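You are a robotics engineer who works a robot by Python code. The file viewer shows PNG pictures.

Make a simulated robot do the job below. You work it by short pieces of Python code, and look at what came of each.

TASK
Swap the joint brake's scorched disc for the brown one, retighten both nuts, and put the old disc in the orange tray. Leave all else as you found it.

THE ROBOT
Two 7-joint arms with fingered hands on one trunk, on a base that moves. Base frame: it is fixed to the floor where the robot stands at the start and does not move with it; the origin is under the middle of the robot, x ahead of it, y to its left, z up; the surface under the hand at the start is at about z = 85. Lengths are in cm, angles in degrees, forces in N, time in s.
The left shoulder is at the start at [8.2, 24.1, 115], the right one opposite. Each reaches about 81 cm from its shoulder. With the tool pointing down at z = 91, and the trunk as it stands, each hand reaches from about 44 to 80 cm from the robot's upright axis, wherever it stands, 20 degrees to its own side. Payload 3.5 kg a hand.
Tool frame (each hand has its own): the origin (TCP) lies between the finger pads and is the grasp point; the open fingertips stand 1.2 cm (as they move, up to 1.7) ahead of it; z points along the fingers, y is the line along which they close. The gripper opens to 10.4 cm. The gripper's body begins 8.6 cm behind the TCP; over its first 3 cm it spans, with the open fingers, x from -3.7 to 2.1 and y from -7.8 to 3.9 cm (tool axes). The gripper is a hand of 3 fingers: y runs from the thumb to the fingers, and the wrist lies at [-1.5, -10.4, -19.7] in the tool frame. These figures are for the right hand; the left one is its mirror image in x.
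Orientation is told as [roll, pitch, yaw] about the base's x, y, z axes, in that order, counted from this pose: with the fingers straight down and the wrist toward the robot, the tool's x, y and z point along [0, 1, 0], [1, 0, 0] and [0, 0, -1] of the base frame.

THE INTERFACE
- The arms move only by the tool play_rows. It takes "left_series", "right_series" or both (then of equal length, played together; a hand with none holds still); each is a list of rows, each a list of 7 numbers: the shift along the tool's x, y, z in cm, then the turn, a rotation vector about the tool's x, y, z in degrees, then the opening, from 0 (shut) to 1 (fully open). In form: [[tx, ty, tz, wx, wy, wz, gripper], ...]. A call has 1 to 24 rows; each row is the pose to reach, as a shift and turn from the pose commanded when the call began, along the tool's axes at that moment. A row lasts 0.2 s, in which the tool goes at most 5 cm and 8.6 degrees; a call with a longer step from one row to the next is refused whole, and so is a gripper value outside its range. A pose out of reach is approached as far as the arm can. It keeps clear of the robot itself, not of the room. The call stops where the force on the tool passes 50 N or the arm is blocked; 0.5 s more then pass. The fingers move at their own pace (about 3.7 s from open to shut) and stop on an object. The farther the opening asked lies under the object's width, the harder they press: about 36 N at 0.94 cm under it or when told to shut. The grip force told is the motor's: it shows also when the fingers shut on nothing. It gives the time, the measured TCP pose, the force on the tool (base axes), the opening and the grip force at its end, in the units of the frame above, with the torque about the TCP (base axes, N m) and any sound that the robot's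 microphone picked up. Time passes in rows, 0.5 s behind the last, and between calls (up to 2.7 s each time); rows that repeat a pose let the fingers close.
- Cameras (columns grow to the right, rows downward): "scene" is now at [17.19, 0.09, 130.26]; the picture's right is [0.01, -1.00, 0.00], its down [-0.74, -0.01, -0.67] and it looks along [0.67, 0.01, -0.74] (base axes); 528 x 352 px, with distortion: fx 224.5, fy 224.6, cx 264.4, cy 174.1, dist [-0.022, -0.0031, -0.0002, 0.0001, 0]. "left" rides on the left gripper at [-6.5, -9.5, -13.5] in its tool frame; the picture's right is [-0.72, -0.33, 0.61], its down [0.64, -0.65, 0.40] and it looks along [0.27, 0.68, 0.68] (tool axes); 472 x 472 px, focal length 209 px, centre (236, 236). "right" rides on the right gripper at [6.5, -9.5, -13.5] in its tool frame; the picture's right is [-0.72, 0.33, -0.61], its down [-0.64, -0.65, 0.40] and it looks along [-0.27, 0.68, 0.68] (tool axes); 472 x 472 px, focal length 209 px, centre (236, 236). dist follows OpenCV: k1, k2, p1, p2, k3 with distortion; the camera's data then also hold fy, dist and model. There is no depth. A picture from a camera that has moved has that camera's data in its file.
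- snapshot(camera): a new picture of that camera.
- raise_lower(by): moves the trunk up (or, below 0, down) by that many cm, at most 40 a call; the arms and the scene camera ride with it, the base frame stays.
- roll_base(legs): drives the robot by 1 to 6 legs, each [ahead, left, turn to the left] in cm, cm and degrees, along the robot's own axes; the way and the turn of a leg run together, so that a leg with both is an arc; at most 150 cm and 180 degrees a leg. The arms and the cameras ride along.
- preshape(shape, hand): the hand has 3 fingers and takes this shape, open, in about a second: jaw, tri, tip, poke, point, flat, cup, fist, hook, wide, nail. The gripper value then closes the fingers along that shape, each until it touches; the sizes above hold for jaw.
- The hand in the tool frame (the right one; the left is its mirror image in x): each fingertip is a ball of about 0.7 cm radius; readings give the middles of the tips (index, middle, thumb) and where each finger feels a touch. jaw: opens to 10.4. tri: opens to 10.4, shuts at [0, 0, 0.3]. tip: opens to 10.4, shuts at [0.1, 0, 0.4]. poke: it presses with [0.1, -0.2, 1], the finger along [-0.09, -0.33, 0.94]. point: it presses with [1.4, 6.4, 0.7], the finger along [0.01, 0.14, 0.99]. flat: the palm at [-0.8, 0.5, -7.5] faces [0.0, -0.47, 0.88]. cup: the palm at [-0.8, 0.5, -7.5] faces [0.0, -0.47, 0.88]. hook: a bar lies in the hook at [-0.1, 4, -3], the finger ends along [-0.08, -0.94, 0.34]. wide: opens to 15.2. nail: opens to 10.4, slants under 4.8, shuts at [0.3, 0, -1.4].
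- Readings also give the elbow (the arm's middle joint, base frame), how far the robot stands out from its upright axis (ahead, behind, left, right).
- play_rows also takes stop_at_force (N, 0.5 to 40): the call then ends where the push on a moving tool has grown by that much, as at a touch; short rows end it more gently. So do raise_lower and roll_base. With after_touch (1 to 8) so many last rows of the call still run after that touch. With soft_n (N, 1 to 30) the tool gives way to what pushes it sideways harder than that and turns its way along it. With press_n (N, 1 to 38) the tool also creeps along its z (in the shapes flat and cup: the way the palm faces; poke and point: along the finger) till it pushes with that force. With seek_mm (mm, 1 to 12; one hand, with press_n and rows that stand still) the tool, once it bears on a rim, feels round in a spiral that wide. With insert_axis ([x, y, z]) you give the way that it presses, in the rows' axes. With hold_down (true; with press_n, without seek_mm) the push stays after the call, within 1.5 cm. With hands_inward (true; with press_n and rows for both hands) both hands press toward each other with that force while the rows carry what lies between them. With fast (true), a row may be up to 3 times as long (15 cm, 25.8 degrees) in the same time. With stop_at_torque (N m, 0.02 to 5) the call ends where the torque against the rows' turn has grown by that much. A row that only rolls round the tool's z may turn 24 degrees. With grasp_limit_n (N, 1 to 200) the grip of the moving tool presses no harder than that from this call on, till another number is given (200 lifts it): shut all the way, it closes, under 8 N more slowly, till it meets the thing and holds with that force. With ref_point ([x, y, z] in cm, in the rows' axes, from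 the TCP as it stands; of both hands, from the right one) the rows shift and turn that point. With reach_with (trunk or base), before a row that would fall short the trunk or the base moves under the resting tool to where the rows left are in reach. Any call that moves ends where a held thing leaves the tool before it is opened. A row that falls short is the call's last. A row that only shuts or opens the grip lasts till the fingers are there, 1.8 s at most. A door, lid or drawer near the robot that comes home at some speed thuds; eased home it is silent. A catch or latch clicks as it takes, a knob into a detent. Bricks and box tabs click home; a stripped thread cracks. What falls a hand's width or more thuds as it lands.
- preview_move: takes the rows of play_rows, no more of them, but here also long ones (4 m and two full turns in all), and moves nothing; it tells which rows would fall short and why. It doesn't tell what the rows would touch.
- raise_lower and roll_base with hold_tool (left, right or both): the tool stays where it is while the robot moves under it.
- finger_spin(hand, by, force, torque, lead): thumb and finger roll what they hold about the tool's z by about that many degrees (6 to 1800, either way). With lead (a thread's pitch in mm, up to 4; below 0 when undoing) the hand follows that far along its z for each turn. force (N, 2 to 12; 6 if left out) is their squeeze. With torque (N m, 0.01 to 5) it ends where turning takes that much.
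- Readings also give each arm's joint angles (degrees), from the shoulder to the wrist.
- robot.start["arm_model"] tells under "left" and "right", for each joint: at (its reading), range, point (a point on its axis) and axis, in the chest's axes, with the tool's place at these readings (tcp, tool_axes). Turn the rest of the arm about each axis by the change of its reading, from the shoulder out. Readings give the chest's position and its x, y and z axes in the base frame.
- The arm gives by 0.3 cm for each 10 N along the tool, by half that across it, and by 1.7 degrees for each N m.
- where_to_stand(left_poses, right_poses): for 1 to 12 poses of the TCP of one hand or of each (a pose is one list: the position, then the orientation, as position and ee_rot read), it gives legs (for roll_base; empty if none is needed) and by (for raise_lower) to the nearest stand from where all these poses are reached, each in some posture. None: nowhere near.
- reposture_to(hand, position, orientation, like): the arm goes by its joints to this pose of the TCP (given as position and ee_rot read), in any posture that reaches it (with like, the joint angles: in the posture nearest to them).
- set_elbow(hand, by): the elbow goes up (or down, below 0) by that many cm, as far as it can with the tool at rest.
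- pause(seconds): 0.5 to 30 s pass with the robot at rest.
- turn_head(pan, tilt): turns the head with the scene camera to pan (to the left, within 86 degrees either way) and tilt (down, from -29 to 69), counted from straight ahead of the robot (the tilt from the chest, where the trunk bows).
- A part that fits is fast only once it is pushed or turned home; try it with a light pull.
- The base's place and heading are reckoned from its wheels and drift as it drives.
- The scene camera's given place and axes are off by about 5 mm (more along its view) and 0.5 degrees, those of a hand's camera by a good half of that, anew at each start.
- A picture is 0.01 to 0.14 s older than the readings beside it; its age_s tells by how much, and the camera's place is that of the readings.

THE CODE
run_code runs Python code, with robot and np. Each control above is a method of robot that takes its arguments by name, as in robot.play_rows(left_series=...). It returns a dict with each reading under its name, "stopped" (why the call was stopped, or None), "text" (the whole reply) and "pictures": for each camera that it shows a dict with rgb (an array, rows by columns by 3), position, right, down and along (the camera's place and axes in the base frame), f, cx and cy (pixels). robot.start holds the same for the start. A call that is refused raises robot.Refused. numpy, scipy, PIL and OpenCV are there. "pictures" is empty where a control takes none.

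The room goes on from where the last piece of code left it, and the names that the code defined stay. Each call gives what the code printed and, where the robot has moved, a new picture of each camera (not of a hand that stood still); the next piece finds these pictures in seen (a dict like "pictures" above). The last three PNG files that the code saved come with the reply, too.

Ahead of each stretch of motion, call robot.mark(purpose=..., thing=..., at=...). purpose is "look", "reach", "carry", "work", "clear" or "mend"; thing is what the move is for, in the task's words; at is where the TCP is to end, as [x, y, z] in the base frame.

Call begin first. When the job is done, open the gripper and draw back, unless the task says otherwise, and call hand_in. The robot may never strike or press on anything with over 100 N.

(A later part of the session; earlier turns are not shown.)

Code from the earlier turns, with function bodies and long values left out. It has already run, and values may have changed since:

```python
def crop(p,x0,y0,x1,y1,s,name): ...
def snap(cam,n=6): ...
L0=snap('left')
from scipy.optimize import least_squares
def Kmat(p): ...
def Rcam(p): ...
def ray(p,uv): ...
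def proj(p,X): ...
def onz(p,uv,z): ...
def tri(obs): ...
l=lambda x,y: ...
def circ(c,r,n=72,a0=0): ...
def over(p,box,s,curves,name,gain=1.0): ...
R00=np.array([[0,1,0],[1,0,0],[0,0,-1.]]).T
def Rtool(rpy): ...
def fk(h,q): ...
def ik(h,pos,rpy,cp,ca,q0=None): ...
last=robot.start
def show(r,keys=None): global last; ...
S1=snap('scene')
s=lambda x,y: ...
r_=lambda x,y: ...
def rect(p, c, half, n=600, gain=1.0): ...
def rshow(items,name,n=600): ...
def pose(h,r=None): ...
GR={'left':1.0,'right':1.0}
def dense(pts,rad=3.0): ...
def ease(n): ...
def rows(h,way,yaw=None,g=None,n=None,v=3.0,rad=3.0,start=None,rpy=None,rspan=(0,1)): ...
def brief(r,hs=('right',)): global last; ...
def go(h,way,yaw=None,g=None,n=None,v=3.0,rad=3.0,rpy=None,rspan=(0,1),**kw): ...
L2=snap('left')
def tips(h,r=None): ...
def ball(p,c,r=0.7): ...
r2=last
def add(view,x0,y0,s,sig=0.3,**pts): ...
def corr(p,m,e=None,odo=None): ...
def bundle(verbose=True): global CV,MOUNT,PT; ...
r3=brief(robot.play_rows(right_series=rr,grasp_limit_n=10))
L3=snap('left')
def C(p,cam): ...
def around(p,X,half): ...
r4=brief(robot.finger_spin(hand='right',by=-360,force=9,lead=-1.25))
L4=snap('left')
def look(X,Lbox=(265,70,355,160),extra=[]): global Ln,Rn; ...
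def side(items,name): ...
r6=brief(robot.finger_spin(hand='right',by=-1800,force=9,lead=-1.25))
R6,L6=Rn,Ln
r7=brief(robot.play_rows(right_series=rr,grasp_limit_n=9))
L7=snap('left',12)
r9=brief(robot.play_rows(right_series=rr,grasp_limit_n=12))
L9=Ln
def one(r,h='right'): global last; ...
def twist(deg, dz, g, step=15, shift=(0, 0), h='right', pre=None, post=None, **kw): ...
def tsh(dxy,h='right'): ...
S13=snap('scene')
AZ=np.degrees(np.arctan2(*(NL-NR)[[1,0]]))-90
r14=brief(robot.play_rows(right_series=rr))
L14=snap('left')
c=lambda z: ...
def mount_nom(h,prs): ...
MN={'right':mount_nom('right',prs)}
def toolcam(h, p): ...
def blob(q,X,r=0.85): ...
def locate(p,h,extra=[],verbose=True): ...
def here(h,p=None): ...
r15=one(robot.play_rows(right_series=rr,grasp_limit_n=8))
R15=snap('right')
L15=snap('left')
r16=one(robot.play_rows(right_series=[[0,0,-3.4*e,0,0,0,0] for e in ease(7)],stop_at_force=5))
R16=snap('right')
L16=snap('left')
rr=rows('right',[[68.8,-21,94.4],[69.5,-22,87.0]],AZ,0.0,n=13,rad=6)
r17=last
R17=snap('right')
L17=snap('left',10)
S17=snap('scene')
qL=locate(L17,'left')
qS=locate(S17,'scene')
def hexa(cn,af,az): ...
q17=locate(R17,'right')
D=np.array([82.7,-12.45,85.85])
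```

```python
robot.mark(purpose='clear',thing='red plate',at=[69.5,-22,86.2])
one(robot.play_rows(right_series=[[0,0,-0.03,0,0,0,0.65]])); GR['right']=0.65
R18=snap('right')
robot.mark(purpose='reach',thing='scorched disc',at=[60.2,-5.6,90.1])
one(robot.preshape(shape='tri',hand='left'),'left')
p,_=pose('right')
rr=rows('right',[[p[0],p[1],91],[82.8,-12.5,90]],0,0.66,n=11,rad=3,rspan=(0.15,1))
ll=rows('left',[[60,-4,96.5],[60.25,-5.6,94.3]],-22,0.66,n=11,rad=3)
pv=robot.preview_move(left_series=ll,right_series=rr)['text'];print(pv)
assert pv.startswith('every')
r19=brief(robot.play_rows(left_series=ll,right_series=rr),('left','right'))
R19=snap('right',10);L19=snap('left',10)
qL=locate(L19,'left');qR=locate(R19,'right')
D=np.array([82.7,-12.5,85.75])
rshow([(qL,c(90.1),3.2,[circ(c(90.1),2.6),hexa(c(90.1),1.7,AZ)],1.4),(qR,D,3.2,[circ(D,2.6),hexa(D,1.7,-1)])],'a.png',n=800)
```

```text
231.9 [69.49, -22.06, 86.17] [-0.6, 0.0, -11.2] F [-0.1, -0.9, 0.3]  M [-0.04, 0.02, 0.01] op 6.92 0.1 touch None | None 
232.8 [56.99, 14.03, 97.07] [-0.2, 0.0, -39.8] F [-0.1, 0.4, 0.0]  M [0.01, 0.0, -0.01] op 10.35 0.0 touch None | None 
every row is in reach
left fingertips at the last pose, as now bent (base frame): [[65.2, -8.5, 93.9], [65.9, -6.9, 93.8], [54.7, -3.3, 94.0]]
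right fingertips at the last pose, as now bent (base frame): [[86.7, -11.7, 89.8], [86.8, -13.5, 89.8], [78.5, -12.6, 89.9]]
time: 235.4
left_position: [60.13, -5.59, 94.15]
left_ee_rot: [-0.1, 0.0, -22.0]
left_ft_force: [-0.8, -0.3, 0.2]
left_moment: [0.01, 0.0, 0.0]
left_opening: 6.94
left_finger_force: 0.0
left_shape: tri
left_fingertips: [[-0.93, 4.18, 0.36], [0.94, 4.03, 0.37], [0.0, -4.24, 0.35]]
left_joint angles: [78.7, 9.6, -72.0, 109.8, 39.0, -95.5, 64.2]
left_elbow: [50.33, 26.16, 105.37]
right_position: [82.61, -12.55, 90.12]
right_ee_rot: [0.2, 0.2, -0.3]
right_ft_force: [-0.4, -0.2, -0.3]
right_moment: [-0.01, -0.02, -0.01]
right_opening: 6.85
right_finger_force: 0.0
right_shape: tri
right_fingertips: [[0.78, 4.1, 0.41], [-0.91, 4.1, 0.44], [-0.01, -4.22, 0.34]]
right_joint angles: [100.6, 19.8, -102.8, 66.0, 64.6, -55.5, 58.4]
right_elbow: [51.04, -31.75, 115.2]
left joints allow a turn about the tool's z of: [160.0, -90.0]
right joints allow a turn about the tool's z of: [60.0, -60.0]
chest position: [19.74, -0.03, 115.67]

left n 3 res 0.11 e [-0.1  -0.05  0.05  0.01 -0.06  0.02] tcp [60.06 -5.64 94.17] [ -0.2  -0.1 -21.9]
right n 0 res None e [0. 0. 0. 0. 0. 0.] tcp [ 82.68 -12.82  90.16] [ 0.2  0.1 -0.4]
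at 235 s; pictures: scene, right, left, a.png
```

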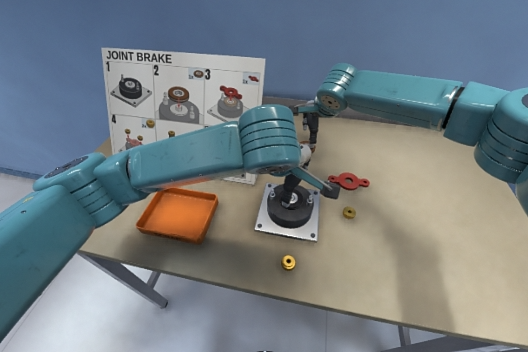

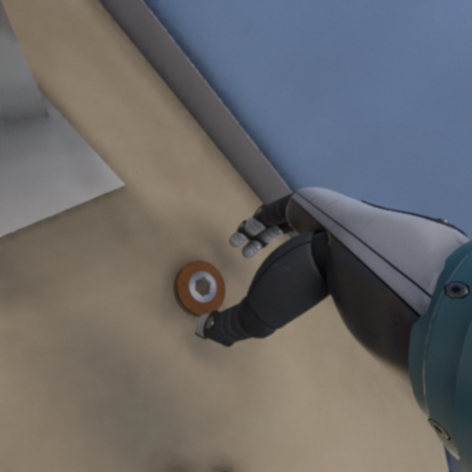

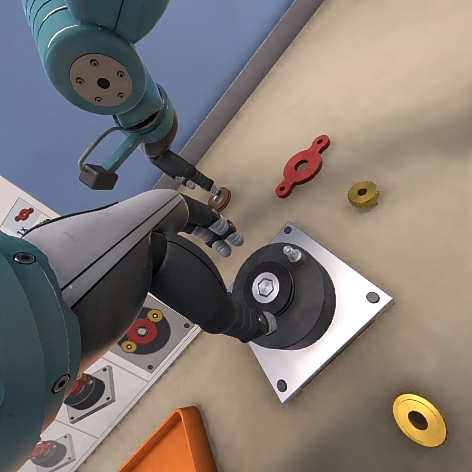

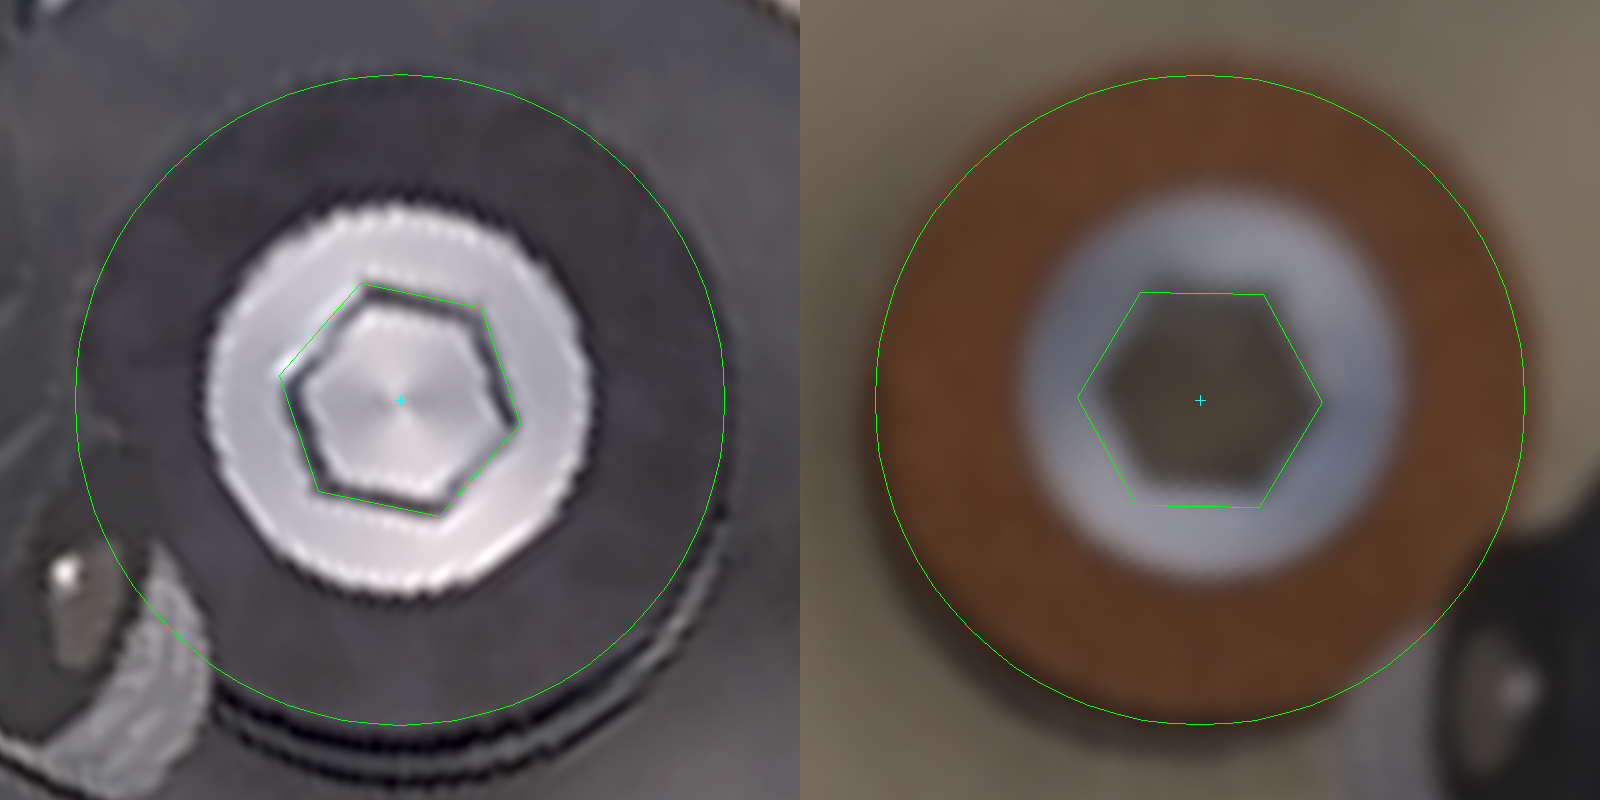

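```python
ll=rows('left',[[60.28,-5.62,90.2]],-22,0.59,n=4,start=here('left',L19))
ll+=[ll[-1][:6]+[0.0]];GR['left']=0
r20=one(robot.play_rows(left_series=ll,grasp_limit_n=8),'left'); print(last['left_fingertips'])
L20=snap('left')
t=last.get('left_touch')
if t and all(x is not None for x in t) and 4<last['left_opening']<5.4:
    robot.mark(purpose='carry',thing='scorched disc',at=[58.6,19.6,86.6])
    r21=one(robot.play_rows(left_series=[[0,0,-4.2*e,0,0,0,0] for e in ease(8)],stop_at_force=5),'left'); print(last['left_fingertips'])
L21=snap('left')
side([(L20,(185,215,315,345),6),(L21,(185,215,315,345),6)],'a.png')
qS=locate(S13,'scene'); crop(S1,125,175,230,250,10,'b.png'); crop(L0,265,220,395,335,8,'c.png')
```

```text
238.1 [60.35, -5.58, 90.37] [0.4, 0.1, -22.0] F [0.6, -1.3, 2.7]  M [0.0, -0.04, 0.03] op 4.63 7.9 touch [[-0.87, 2.43, 0.53], [0.81, 2.3, 0.62], [0.06, -2.92, 0.3]] | None 
[[-0.87, 2.73, 0.37], [0.95, 2.64, 0.33], [-0.04, -3.61, 0.29]]
240.3 [60.43, -5.58, 94.41] [0.3, 0.1, -22.1] F [0.5, 0.5, -0.5]  M [0.02, 0.03, 0.02] op 4.55 7.9 touch [[-0.8, 2.24, 0.43], [0.69, 2.2, 0.42], [0.0, -3.0, 0.32]] | None 
[[-0.82, 2.77, 0.35], [0.95, 2.64, 0.33], [-0.04, -3.61, 0.29]]
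at 240 s; pictures: scene, left, a.png, b.png, c.png
```

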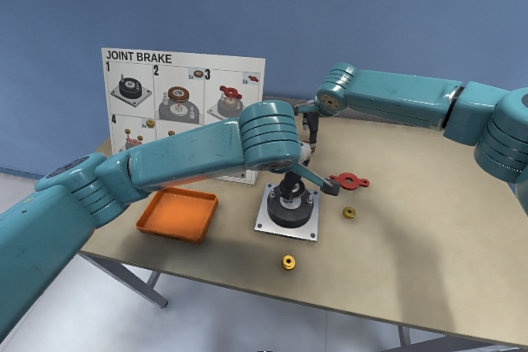

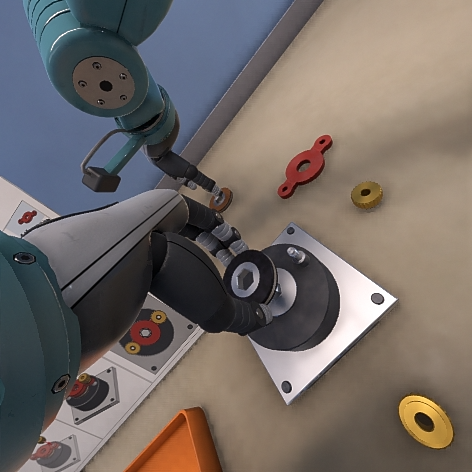

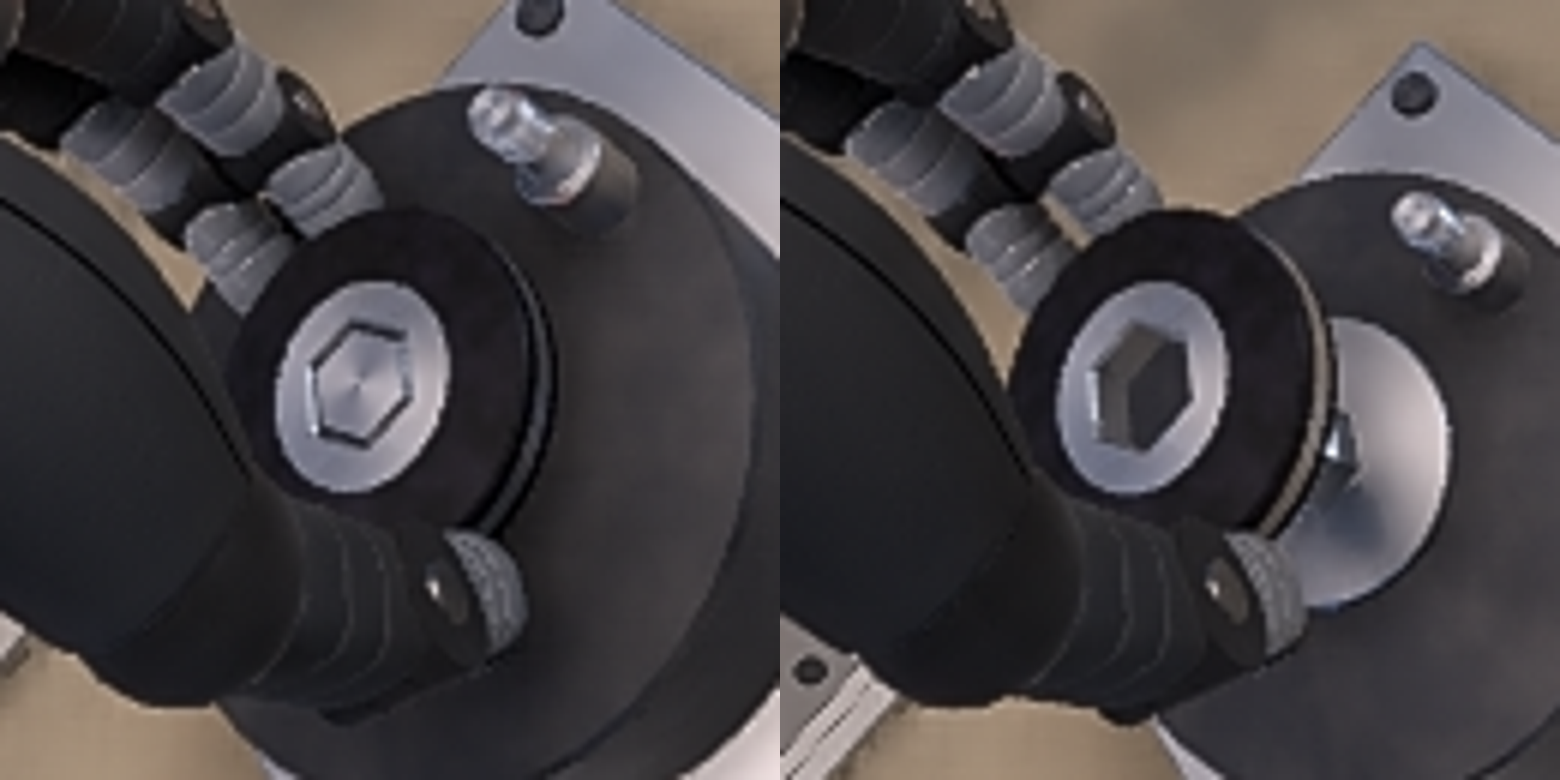

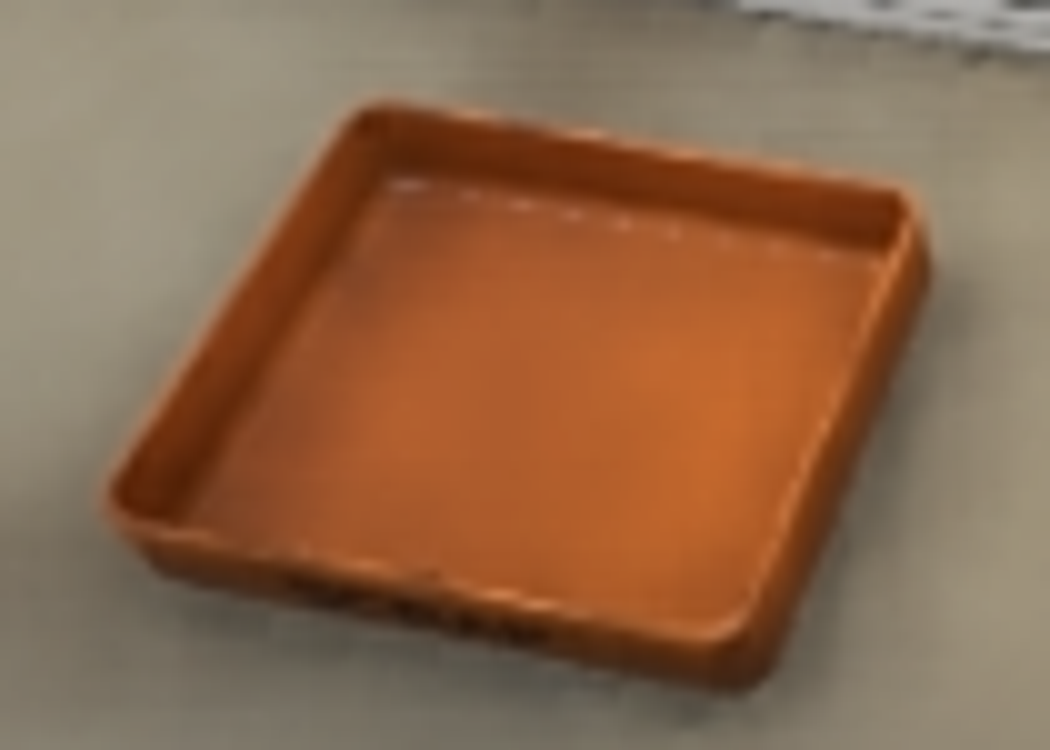

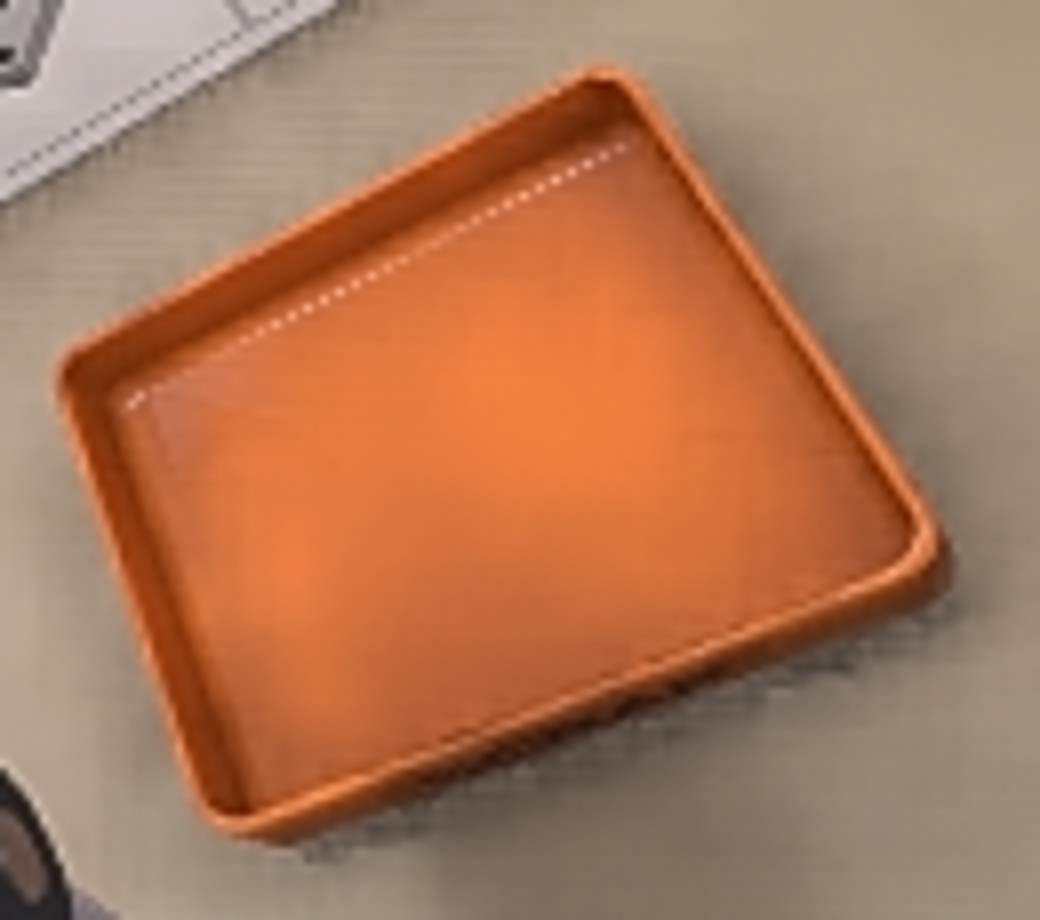

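```python
s=lambda x,y:(CV['S1'],np.array([125+x/10,175+y/10])); l=lambda x,y:(CV['L0'],np.array([265+x/8,220+y/8]))
TC=np.array([tri([s(*a),l(*b)])[0] for a,b in [((370,104),(64,365)),((912,192),(612,68)),((725,635),(930,555)),((108,505),(222,825))]]); print(TC)
tc=TC.mean(0); print(tc); assert abs(tc[0]-58.4)<1.2 and abs(tc[1]-19.6)<1.2
tx,ty=tc[0]-0.35,tc[1]+0.35
ll=rows('left',[[tx,ty,94.6],[tx,ty,87.5]],-50,0.0,n=15,rad=4)
pv=robot.preview_move(left_series=ll)['text'];print(pv); assert pv.startswith('every')
one(robot.play_rows(left_series=ll),'left')
if not last['stopped']:
    one(robot.play_rows(left_series=[[0,0,0.18*i,0,0,0,0] for i in range(1,10)],stop_at_force=2),'left')
```

```text
[[65.36 25.82 87.51]
 [62.5  11.81 87.83]
 [51.41 14.08 87.42]
 [54.15 27.97 87.63]]
[58.355  19.92   87.5975]
every row is in reach
left fingertips at the last pose, as now bent (base frame): [[59.1, 17.7, 87.1], [60.4, 18.9, 87.1], [55.7, 23.1, 87.2]]
243.8 [58.06, 20.34, 87.53] [0.0, 0.0, -50.0] F [0.5, -0.3, 0.0]  M [0.02, 0.02, 0.0] op 4.53 8.0 touch [[-0.76, 2.23, 0.38], [0.69, 2.13, 0.42], [-0.01, -2.97, 0.41]] | None 
245.8 [57.9, 20.34, 86.47] [0.0, 0.0, -49.8] F [0.1, 0.3, -0.1]  M [-0.05, 0.0, -0.01] op 4.61 8.3 touch [[-0.93, 2.27, 0.51], [0.77, 2.16, 0.26], [-0.05, -3.13, 0.36]] | stopped in row 7 (left hand): the force on the tool changed by as much as was asked; the commanded pose now lies on the row's line, as far along as the tool got
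at 246 s; pictures: scene, left
```

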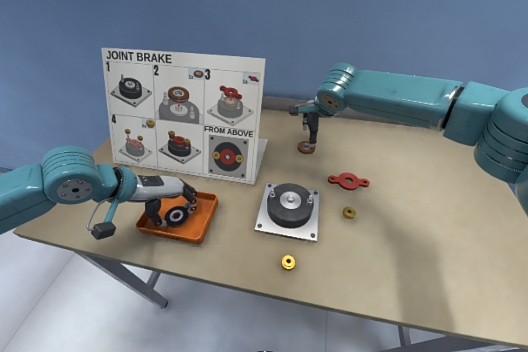

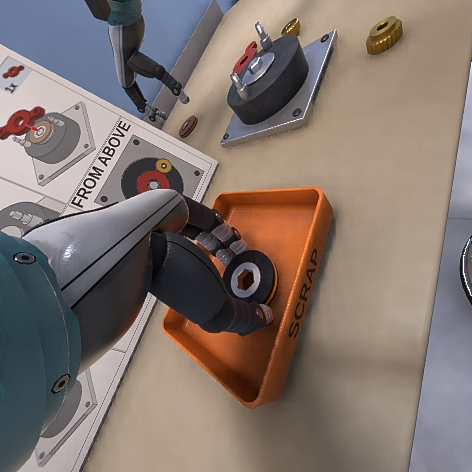

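```python
robot.mark(purpose='clear',thing='scorched disc',at=[58,15.5,92.5])
one(robot.play_rows(left_series=[[0,0,-0.03,0,0,0,0.59]]),'left'); GR['left']=0.59
robot.mark(purpose='reach',thing='brown disc',at=[82.9,-12.4,86.2])
p,_=pose('left'); ll=rows('left',[[p[0],p[1],92],[58,15.5,92.5]],-50,0.59,n=7,rad=2)
p,_=pose('right'); rr=rows('right',[[p[0]+0.22,p[1]+0.24,86.6]],0,0.6,n=7,start=(np.array([p[0],p[1],90.12]),pose('right')[1]))
one(robot.play_rows(left_series=ll,right_series=rr))
one(robot.play_rows(right_series=[[0,0,0.1*i,0,0,0,0.6] for i in range(1,9)],stop_at_force=1.5))
R22=snap('right');L22=snap('left')
q=locate(R22,'right'); tp=q['tcp'][0]; D=np.array([tp[0]-0.1,tp[1],tp[2]-0.4])
rshow([(q,D,4.5,[circ(D,2.6),hexa(D,1.7,-2)])],'a.png',n=800)
qL=locate(L22,'left'); over(qL,around(qL,D,30),14,[circ(D,2.6)],'b.png')
over(qL,around(qL,c(90),45),11,[hexa(c(90.1),1.5,AZ),hexa(c(89.3),1.5,AZ),circ(c(89.3),2.4)],'c.png',gain=1.3)
```

```text
247.3 [57.9, 20.34, 86.47] [0.0, 0.0, -49.8] F [-0.2, -0.4, 0.9]  M [-0.01, -0.01, -0.01] op 6.25 0.1 touch [None, [1.28, 3.74, 1.14], None] | None 
249.0 [82.7, -12.41, 86.67] [0.2, 0.2, -0.5] F [-0.1, -1.2, 0.8]  M [0.04, 0.0, 0.02] op 6.29 0.1 touch None | None 
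251.1 [82.93, -12.45, 86.23] [0.1, 0.1, -0.5] F [0.2, -0.2, 2.1]  M [-0.02, -0.05, 0.0] op 6.28 0.0 touch [None, [-1.35, 3.78, 1.15], None] | stopped in row 8 (right hand): the force on the tool changed by as much as was asked; the commanded pose now lies on the row's line, as far along as the tool got 
right n 0 res None e [0. 0. 0. 0. 0. 0.] tcp [ 82.87 -12.48  86.17] [ 0.2  0.  -0.5]
left n 3 res 0.07 e [-0.   -0.01 -0.02  0.01 -0.01  0.  ] tcp [57.94 15.53 92.76] [ -0.1   0.  -49.8]
at 251 s; pictures: scene, right, left, a.png, b.png, c.png
```

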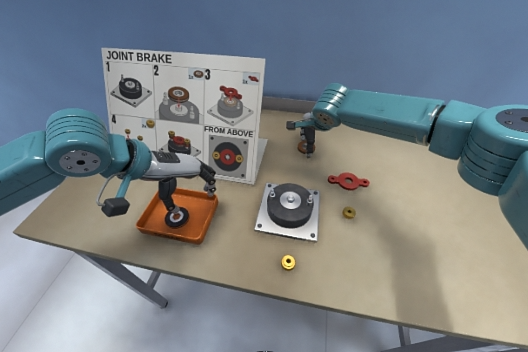

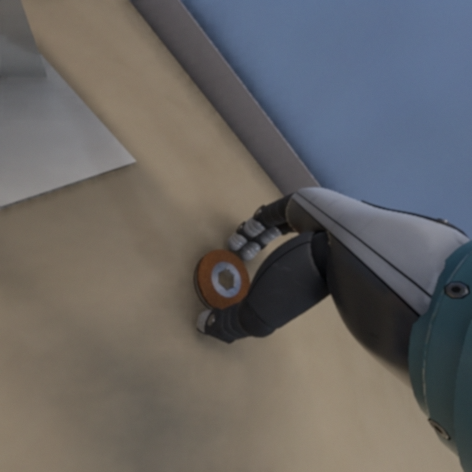

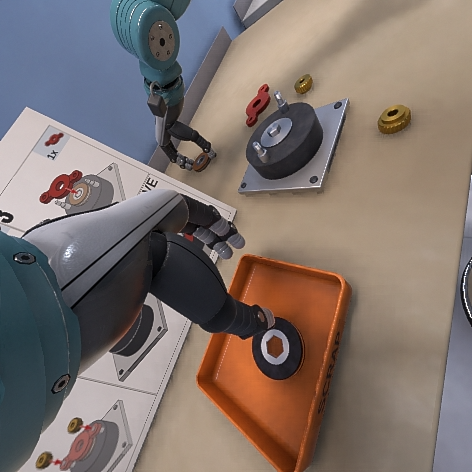

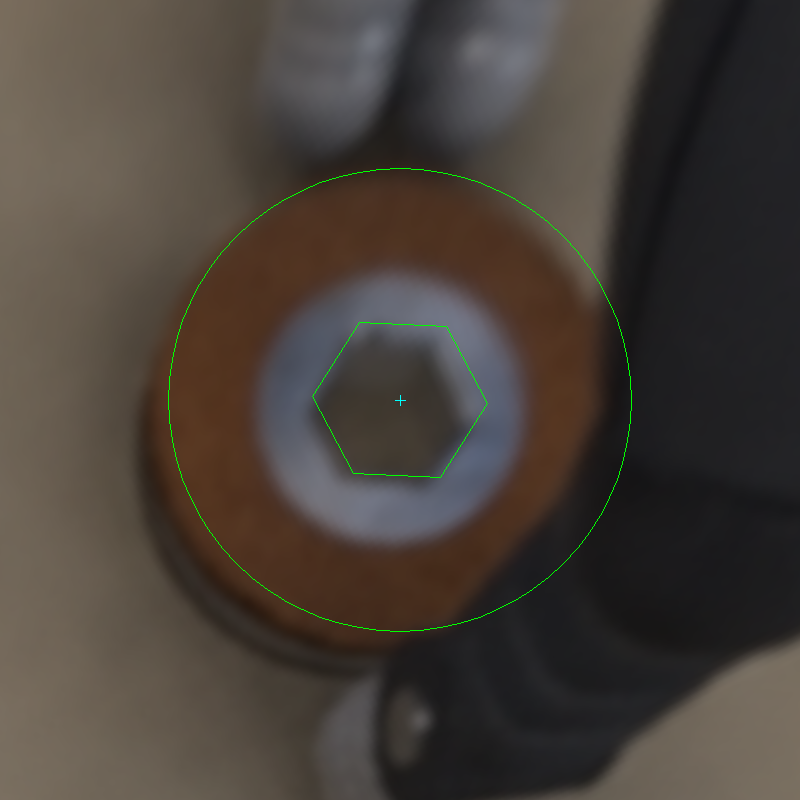

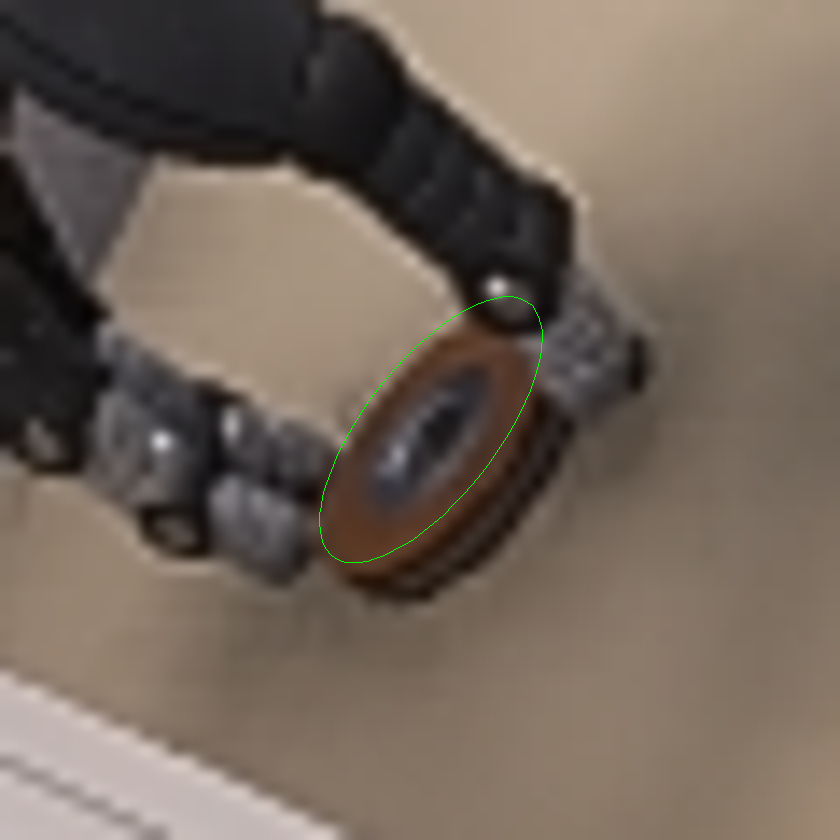

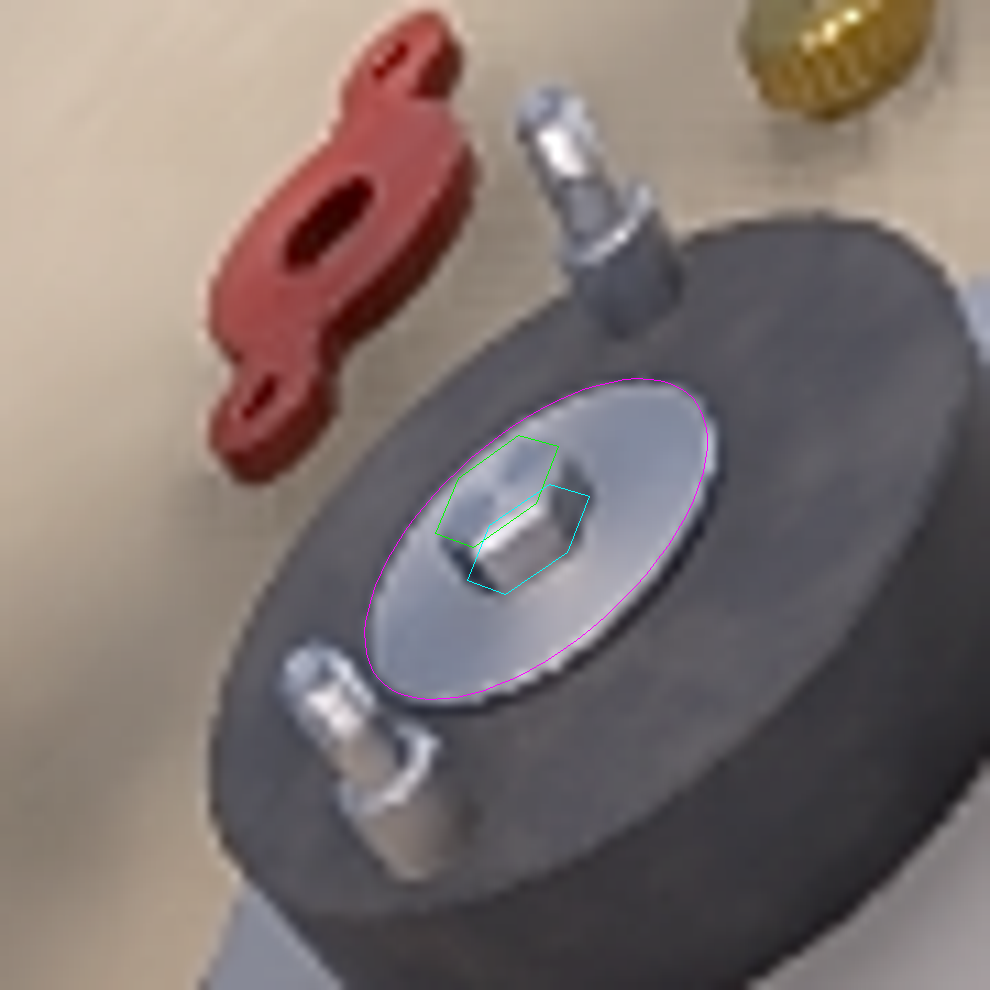

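```python
one(robot.play_rows(right_series=[[0.05,0,0,0,0,0,0.0]]*5,grasp_limit_n=7,press_n=2)); GR['right']=0
print(last['right_fingertips']); R23=snap('right')
side([(R22,(180,225,280,335),7),(R23,(180,225,280,335),7)],'a.png')
```

```text
253.1 [82.78, -12.39, 86.18] [0.1, -0.1, 0.2] F [0.2, -0.2, 1.7] [0.65, 0.34, 1.24] M [0.01, 0.03, 0.01] op 4.76 7.4 touch [[0.71, 2.49, 0.31], [-0.94, 2.59, 0.57], [0.14, -2.88, 0.4]] | None 
[[0.94, 2.91, 0.4], [-0.75, 2.9, 0.35], [0.02, -3.26, 0.32]]
at 253 s; pictures: scene, right, a.png
```

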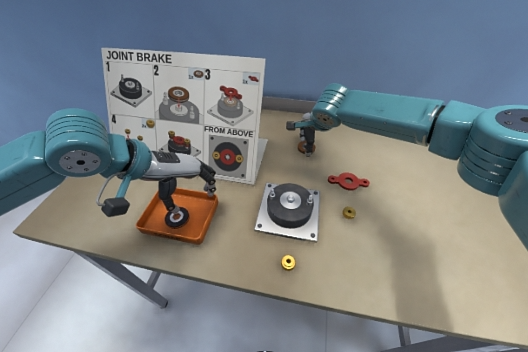

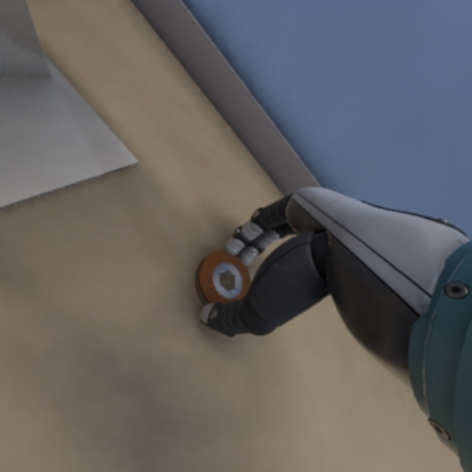

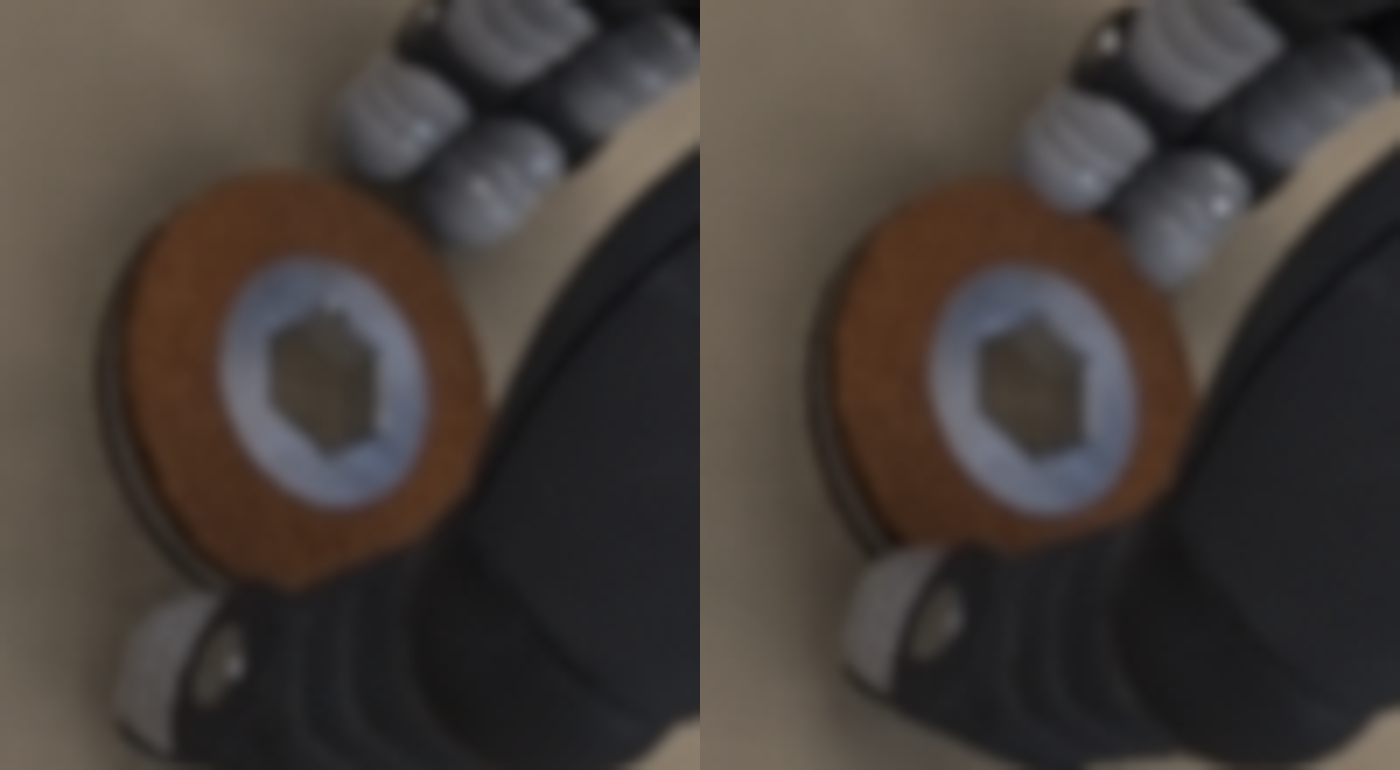

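```python
robot.mark(purpose='carry',thing='brown disc',at=[60.4,-5.65,90.5])
r24=one(robot.play_rows(right_series=[[0,0,-1.5*e,0,0,0,0] for e in ease(4)])); print(last['right_fingertips'])
R24=snap('right',10);L24=snap('left')
side([(R23,(180,225,280,335),6),(R24,(180,225,280,335),6),(L24,(165,125,230,190),10)],'a.png')
```

```text
254.3 [82.89, -12.25, 87.65] [0.1, 0.0, 0.2] F [-0.2, 0.4, -1.5]  M [0.01, 0.01, 0.01] op 4.78 6.9 touch [[0.7, 2.52, 0.35], [-0.67, 2.46, 0.51], [0.05, -2.76, 0.29]] | None 
[[0.94, 2.91, 0.4], [-0.75, 2.9, 0.35], [0.02, -3.26, 0.32]]
at 254 s; pictures: scene, right, a.png
```

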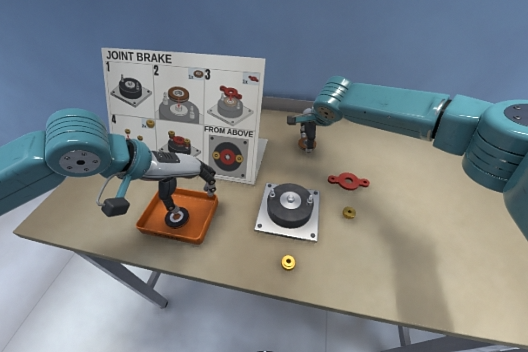

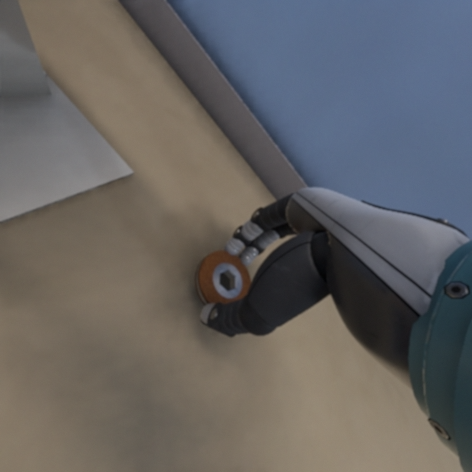

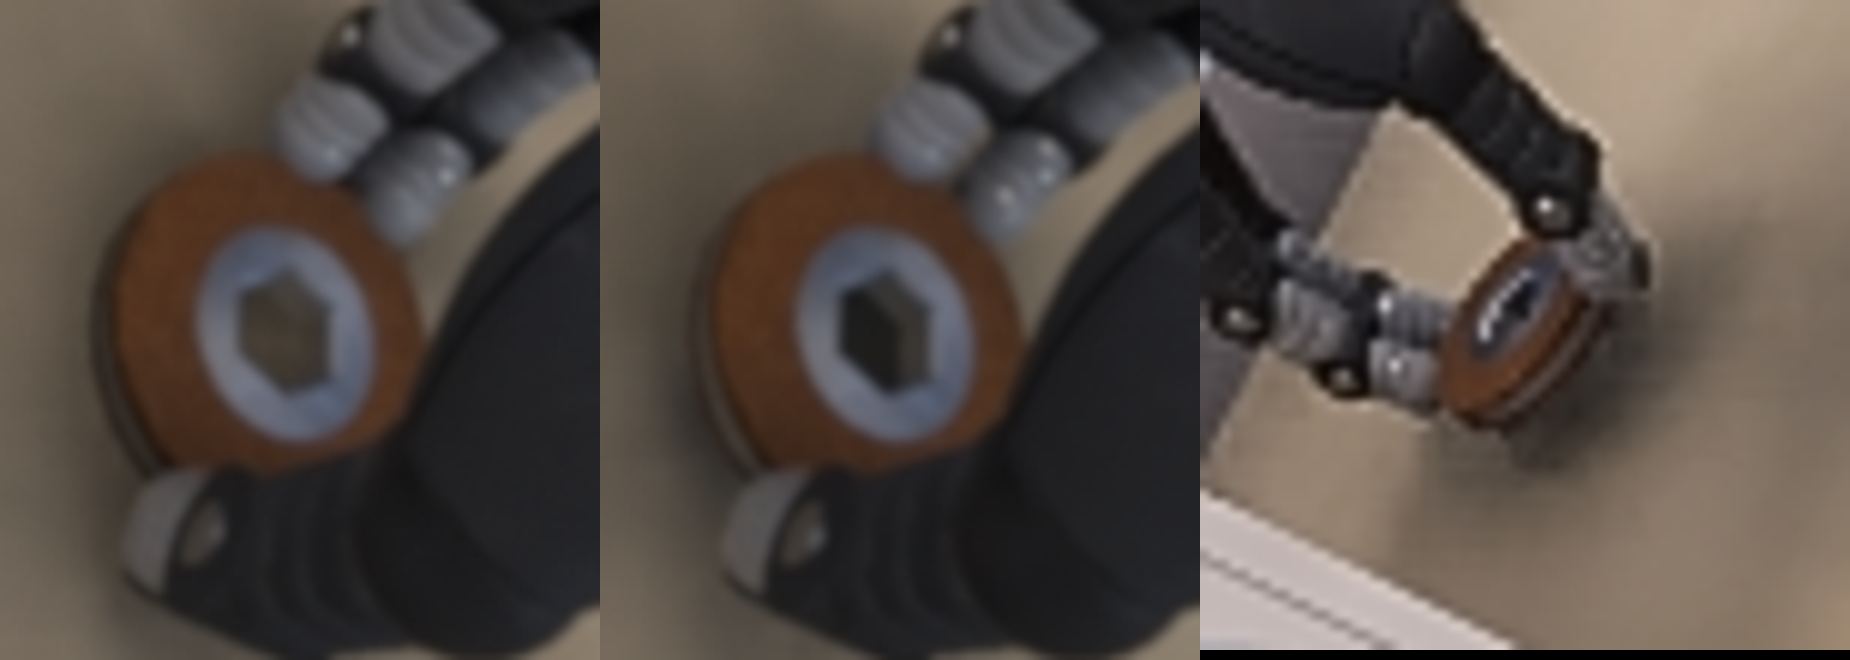

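```python
def vcam(p,h='right',pos=(0,0,0),R=R00):
    t=toolcam(h,p); q=dict(p); q['position']=np.array(pos)+R@t['position']; q['right'],q['down'],q['along']=Rcam(t)@R.T; return q
from scipy.ndimage import map_coordinates,gaussian_filter1d
def radial(q,cn,r0,r1,feat,sign,angs=np.arange(0,360,4)):
    rs=np.linspace(r0,r1,80); F=feat(q['rgb'].astype(float)); out=[]
    for a in np.radians(angs):
        X=np.array(cn)+rs[:,None]*[np.cos(a),np.sin(a),0]; uv=proj(q,X)-0.5
        v=map_coordinates(F,[uv[:,1],uv[:,0]],order=3); g=sign*gaussian_filter1d(v,2.5,order=1,mode='nearest'); k=g.argmax()
        out.append([*X[k,:2],g[k]])
    return np.array(out)
def fitc(P,r=None):
    f=lambda x:np.hypot(P[:,0]-x[0],P[:,1]-x[1])-(x[2] if r is None else r)
    res=least_squares(f,[*P[:,:2].mean(0),1.5],loss='cauchy',f_scale=0.03); return res.x.round(3),np.median(np.abs(res.fun)).round(3)
def fith(P,az=0):
    def f(x):
        a=np.radians(x[3]+60*np.arange(6)); return ((P[:,:2]-x[:2])@np.array([np.cos(a),np.sin(a)])).max(1)-x[2]/2
    res=least_squares(f,[*P[:,:2].mean(0),1.6,az],loss='cauchy',f_scale=0.03); return res.x.round(3),np.median(np.abs(res.fun)).round(3)
blue=lambda a:a[...,2]
def discfit(q,cn,az=0):
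    cc,e=fitc(radial(q,cn,1.2,2.0,blue,-1)); cn=[cc[0],cc[1],cn[2]]
    cc,e=fitc(radial(q,cn,1.3,1.8,blue,-1)); hh,e2=fith(radial(q,cn,0.6,1.15,blue,1),az); print('circle',cc,e,'hex',hh,e2); return cc,hh
for p in (R23,R24): cc,hh=discfit(vcam(p),[-0.2,0,-0.4])
q=vcam(R24);D=np.array([cc[0],cc[1],-0.4])
qq=locate(L19,'left'); print('hub L19',fith(radial(qq,c(90.1),0.55,0.95,blue,-1),AZ), fitc(radial(qq,c(90.1),1.3,1.8,blue,-1)))
qq=locate(L20,'left'); print('hub L20',fith(radial(qq,c(90.1),0.55,0.95,blue,-1),AZ), fitc(radial(qq,c(90.1),1.3,1.8,blue,-1)))
rshow([(q,D,3.2,[circ(D,2.6),circ(D,cc[2]),hexa(D,hh[2],hh[3])])],'a.png',n=800)
```

```text
circle [-0.204 -0.047  1.515] 0.007 hex [-0.267 -0.009  1.55  -4.879] 0.021
circle [-0.206 -0.048  1.516] 0.011 hex [-0.256 -0.018  1.544 -4.531] 0.021
left n 3 res 0.11 e [-0.1  -0.05  0.05  0.01 -0.06  0.02] tcp [60.06 -5.64 94.17] [ -0.2  -0.1 -21.9]
hub L19 (array([ 60.137,  -5.587,   1.418, -10.998]), np.float64(0.012)) (array([60.174, -5.567,  1.521]), np.float64(0.008))
left n 3 res 0.08 e [-0.06 -0.03  0.03 -0.02 -0.02  0.  ] tcp [60.33 -5.69 90.46] [  0.3  -0.  -21.9]
hub L20 (array([ 60.144,  -5.593,   1.415, -12.369]), np.float64(0.007)) (array([60.162, -5.586,  1.52 ]), np.float64(0.007))
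at 254 s; pictures: a.png
```

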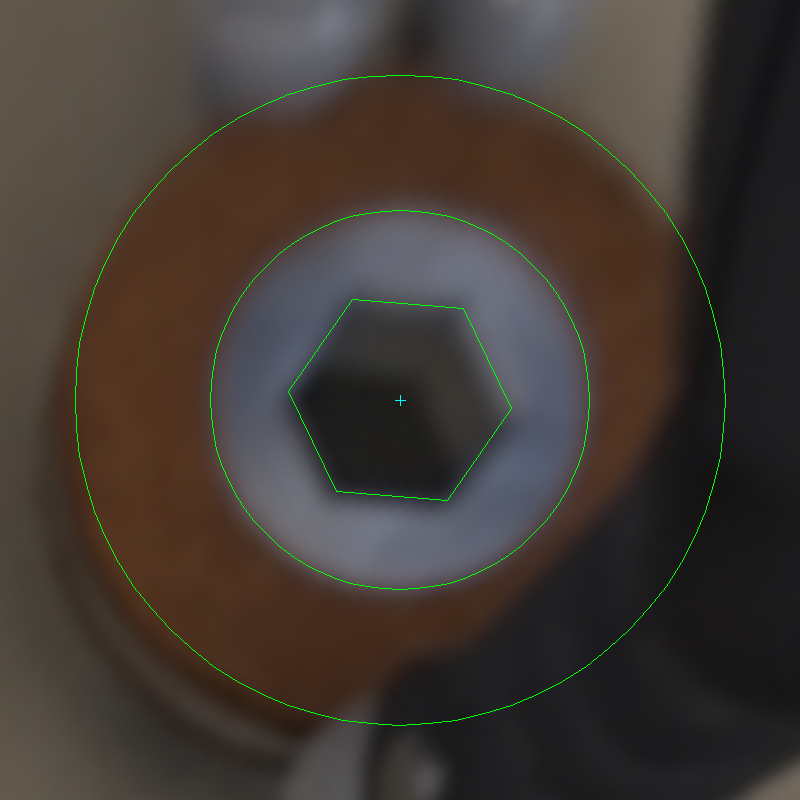

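```python
rr=rows('right',[[78,-11,94.3],[60.37,-5.56,94.3],[60.37,-5.56,91.7]],-6.9,0.0,n=17,rad=3)
pv=robot.preview_move(right_series=rr)['text']; assert pv.startswith('every'),pv
r25=one(robot.play_rows(right_series=rr))
def disc_now():
    global Rn,Ln,qR,qL
    Rn=snap('right',8);Ln=snap('left',8)
    qR=locate(Rn,'right');qL=locate(Ln,'left'); tp,R=qR['tcp']
    discfit(vcam(Rn),[-0.2,0,-0.4])
    cc,hh=discfit(qR,tp+[-0.2,0,-0.4],AZ); D=np.array([cc[0],cc[1],tp[2]-0.4]); print('disc',D.round(2))
    over(qL,around(qL,c(90.5),45),10,[circ(D,2.6),circ(D,1.52),circ(c(90.1),2.6)],'a.png',gain=1.3)
    over(qR,around(qR,c(90.5),60),8,[circ(D,1.52),hexa(c(90.1),1.5,AZ)],'b.png',gain=1.3)
    return D
D=disc_now()
```

```text
258.1 [60.25, -5.42, 91.73] [0.0, 0.4, -6.9] F [-0.7, 0.5, -0.1]  M [-0.02, 0.01, 0.01] op 4.72 7.4 touch [[0.74, 2.44, 0.41], [-0.66, 2.45, 0.39], [-0.03, -2.79, 0.36]] | None 
right n 3 res 0.32 e [-0.07  0.05  0.15  0.05  0.    0.05] tcp [60.3  -5.41 91.74] [ 0.   0.3 -6.8]
left n 3 res 0.07 e [-0.   -0.   -0.01  0.   -0.01  0.  ] tcp [57.96 15.55 92.76] [ -0.1   0.  -49.8]
circle [-0.214 -0.046  1.522] 0.007 hex [-3.030e-01 -3.000e-03  1.556e+00 -5.075e+00] 0.035
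circle [60.081 -5.427  1.519] 0.009 hex [ 60.001  -5.37    1.555 -11.752] 0.035
disc [60.08 -5.43 91.34]
at 258 s; pictures: scene, right, a.png, b.png
```

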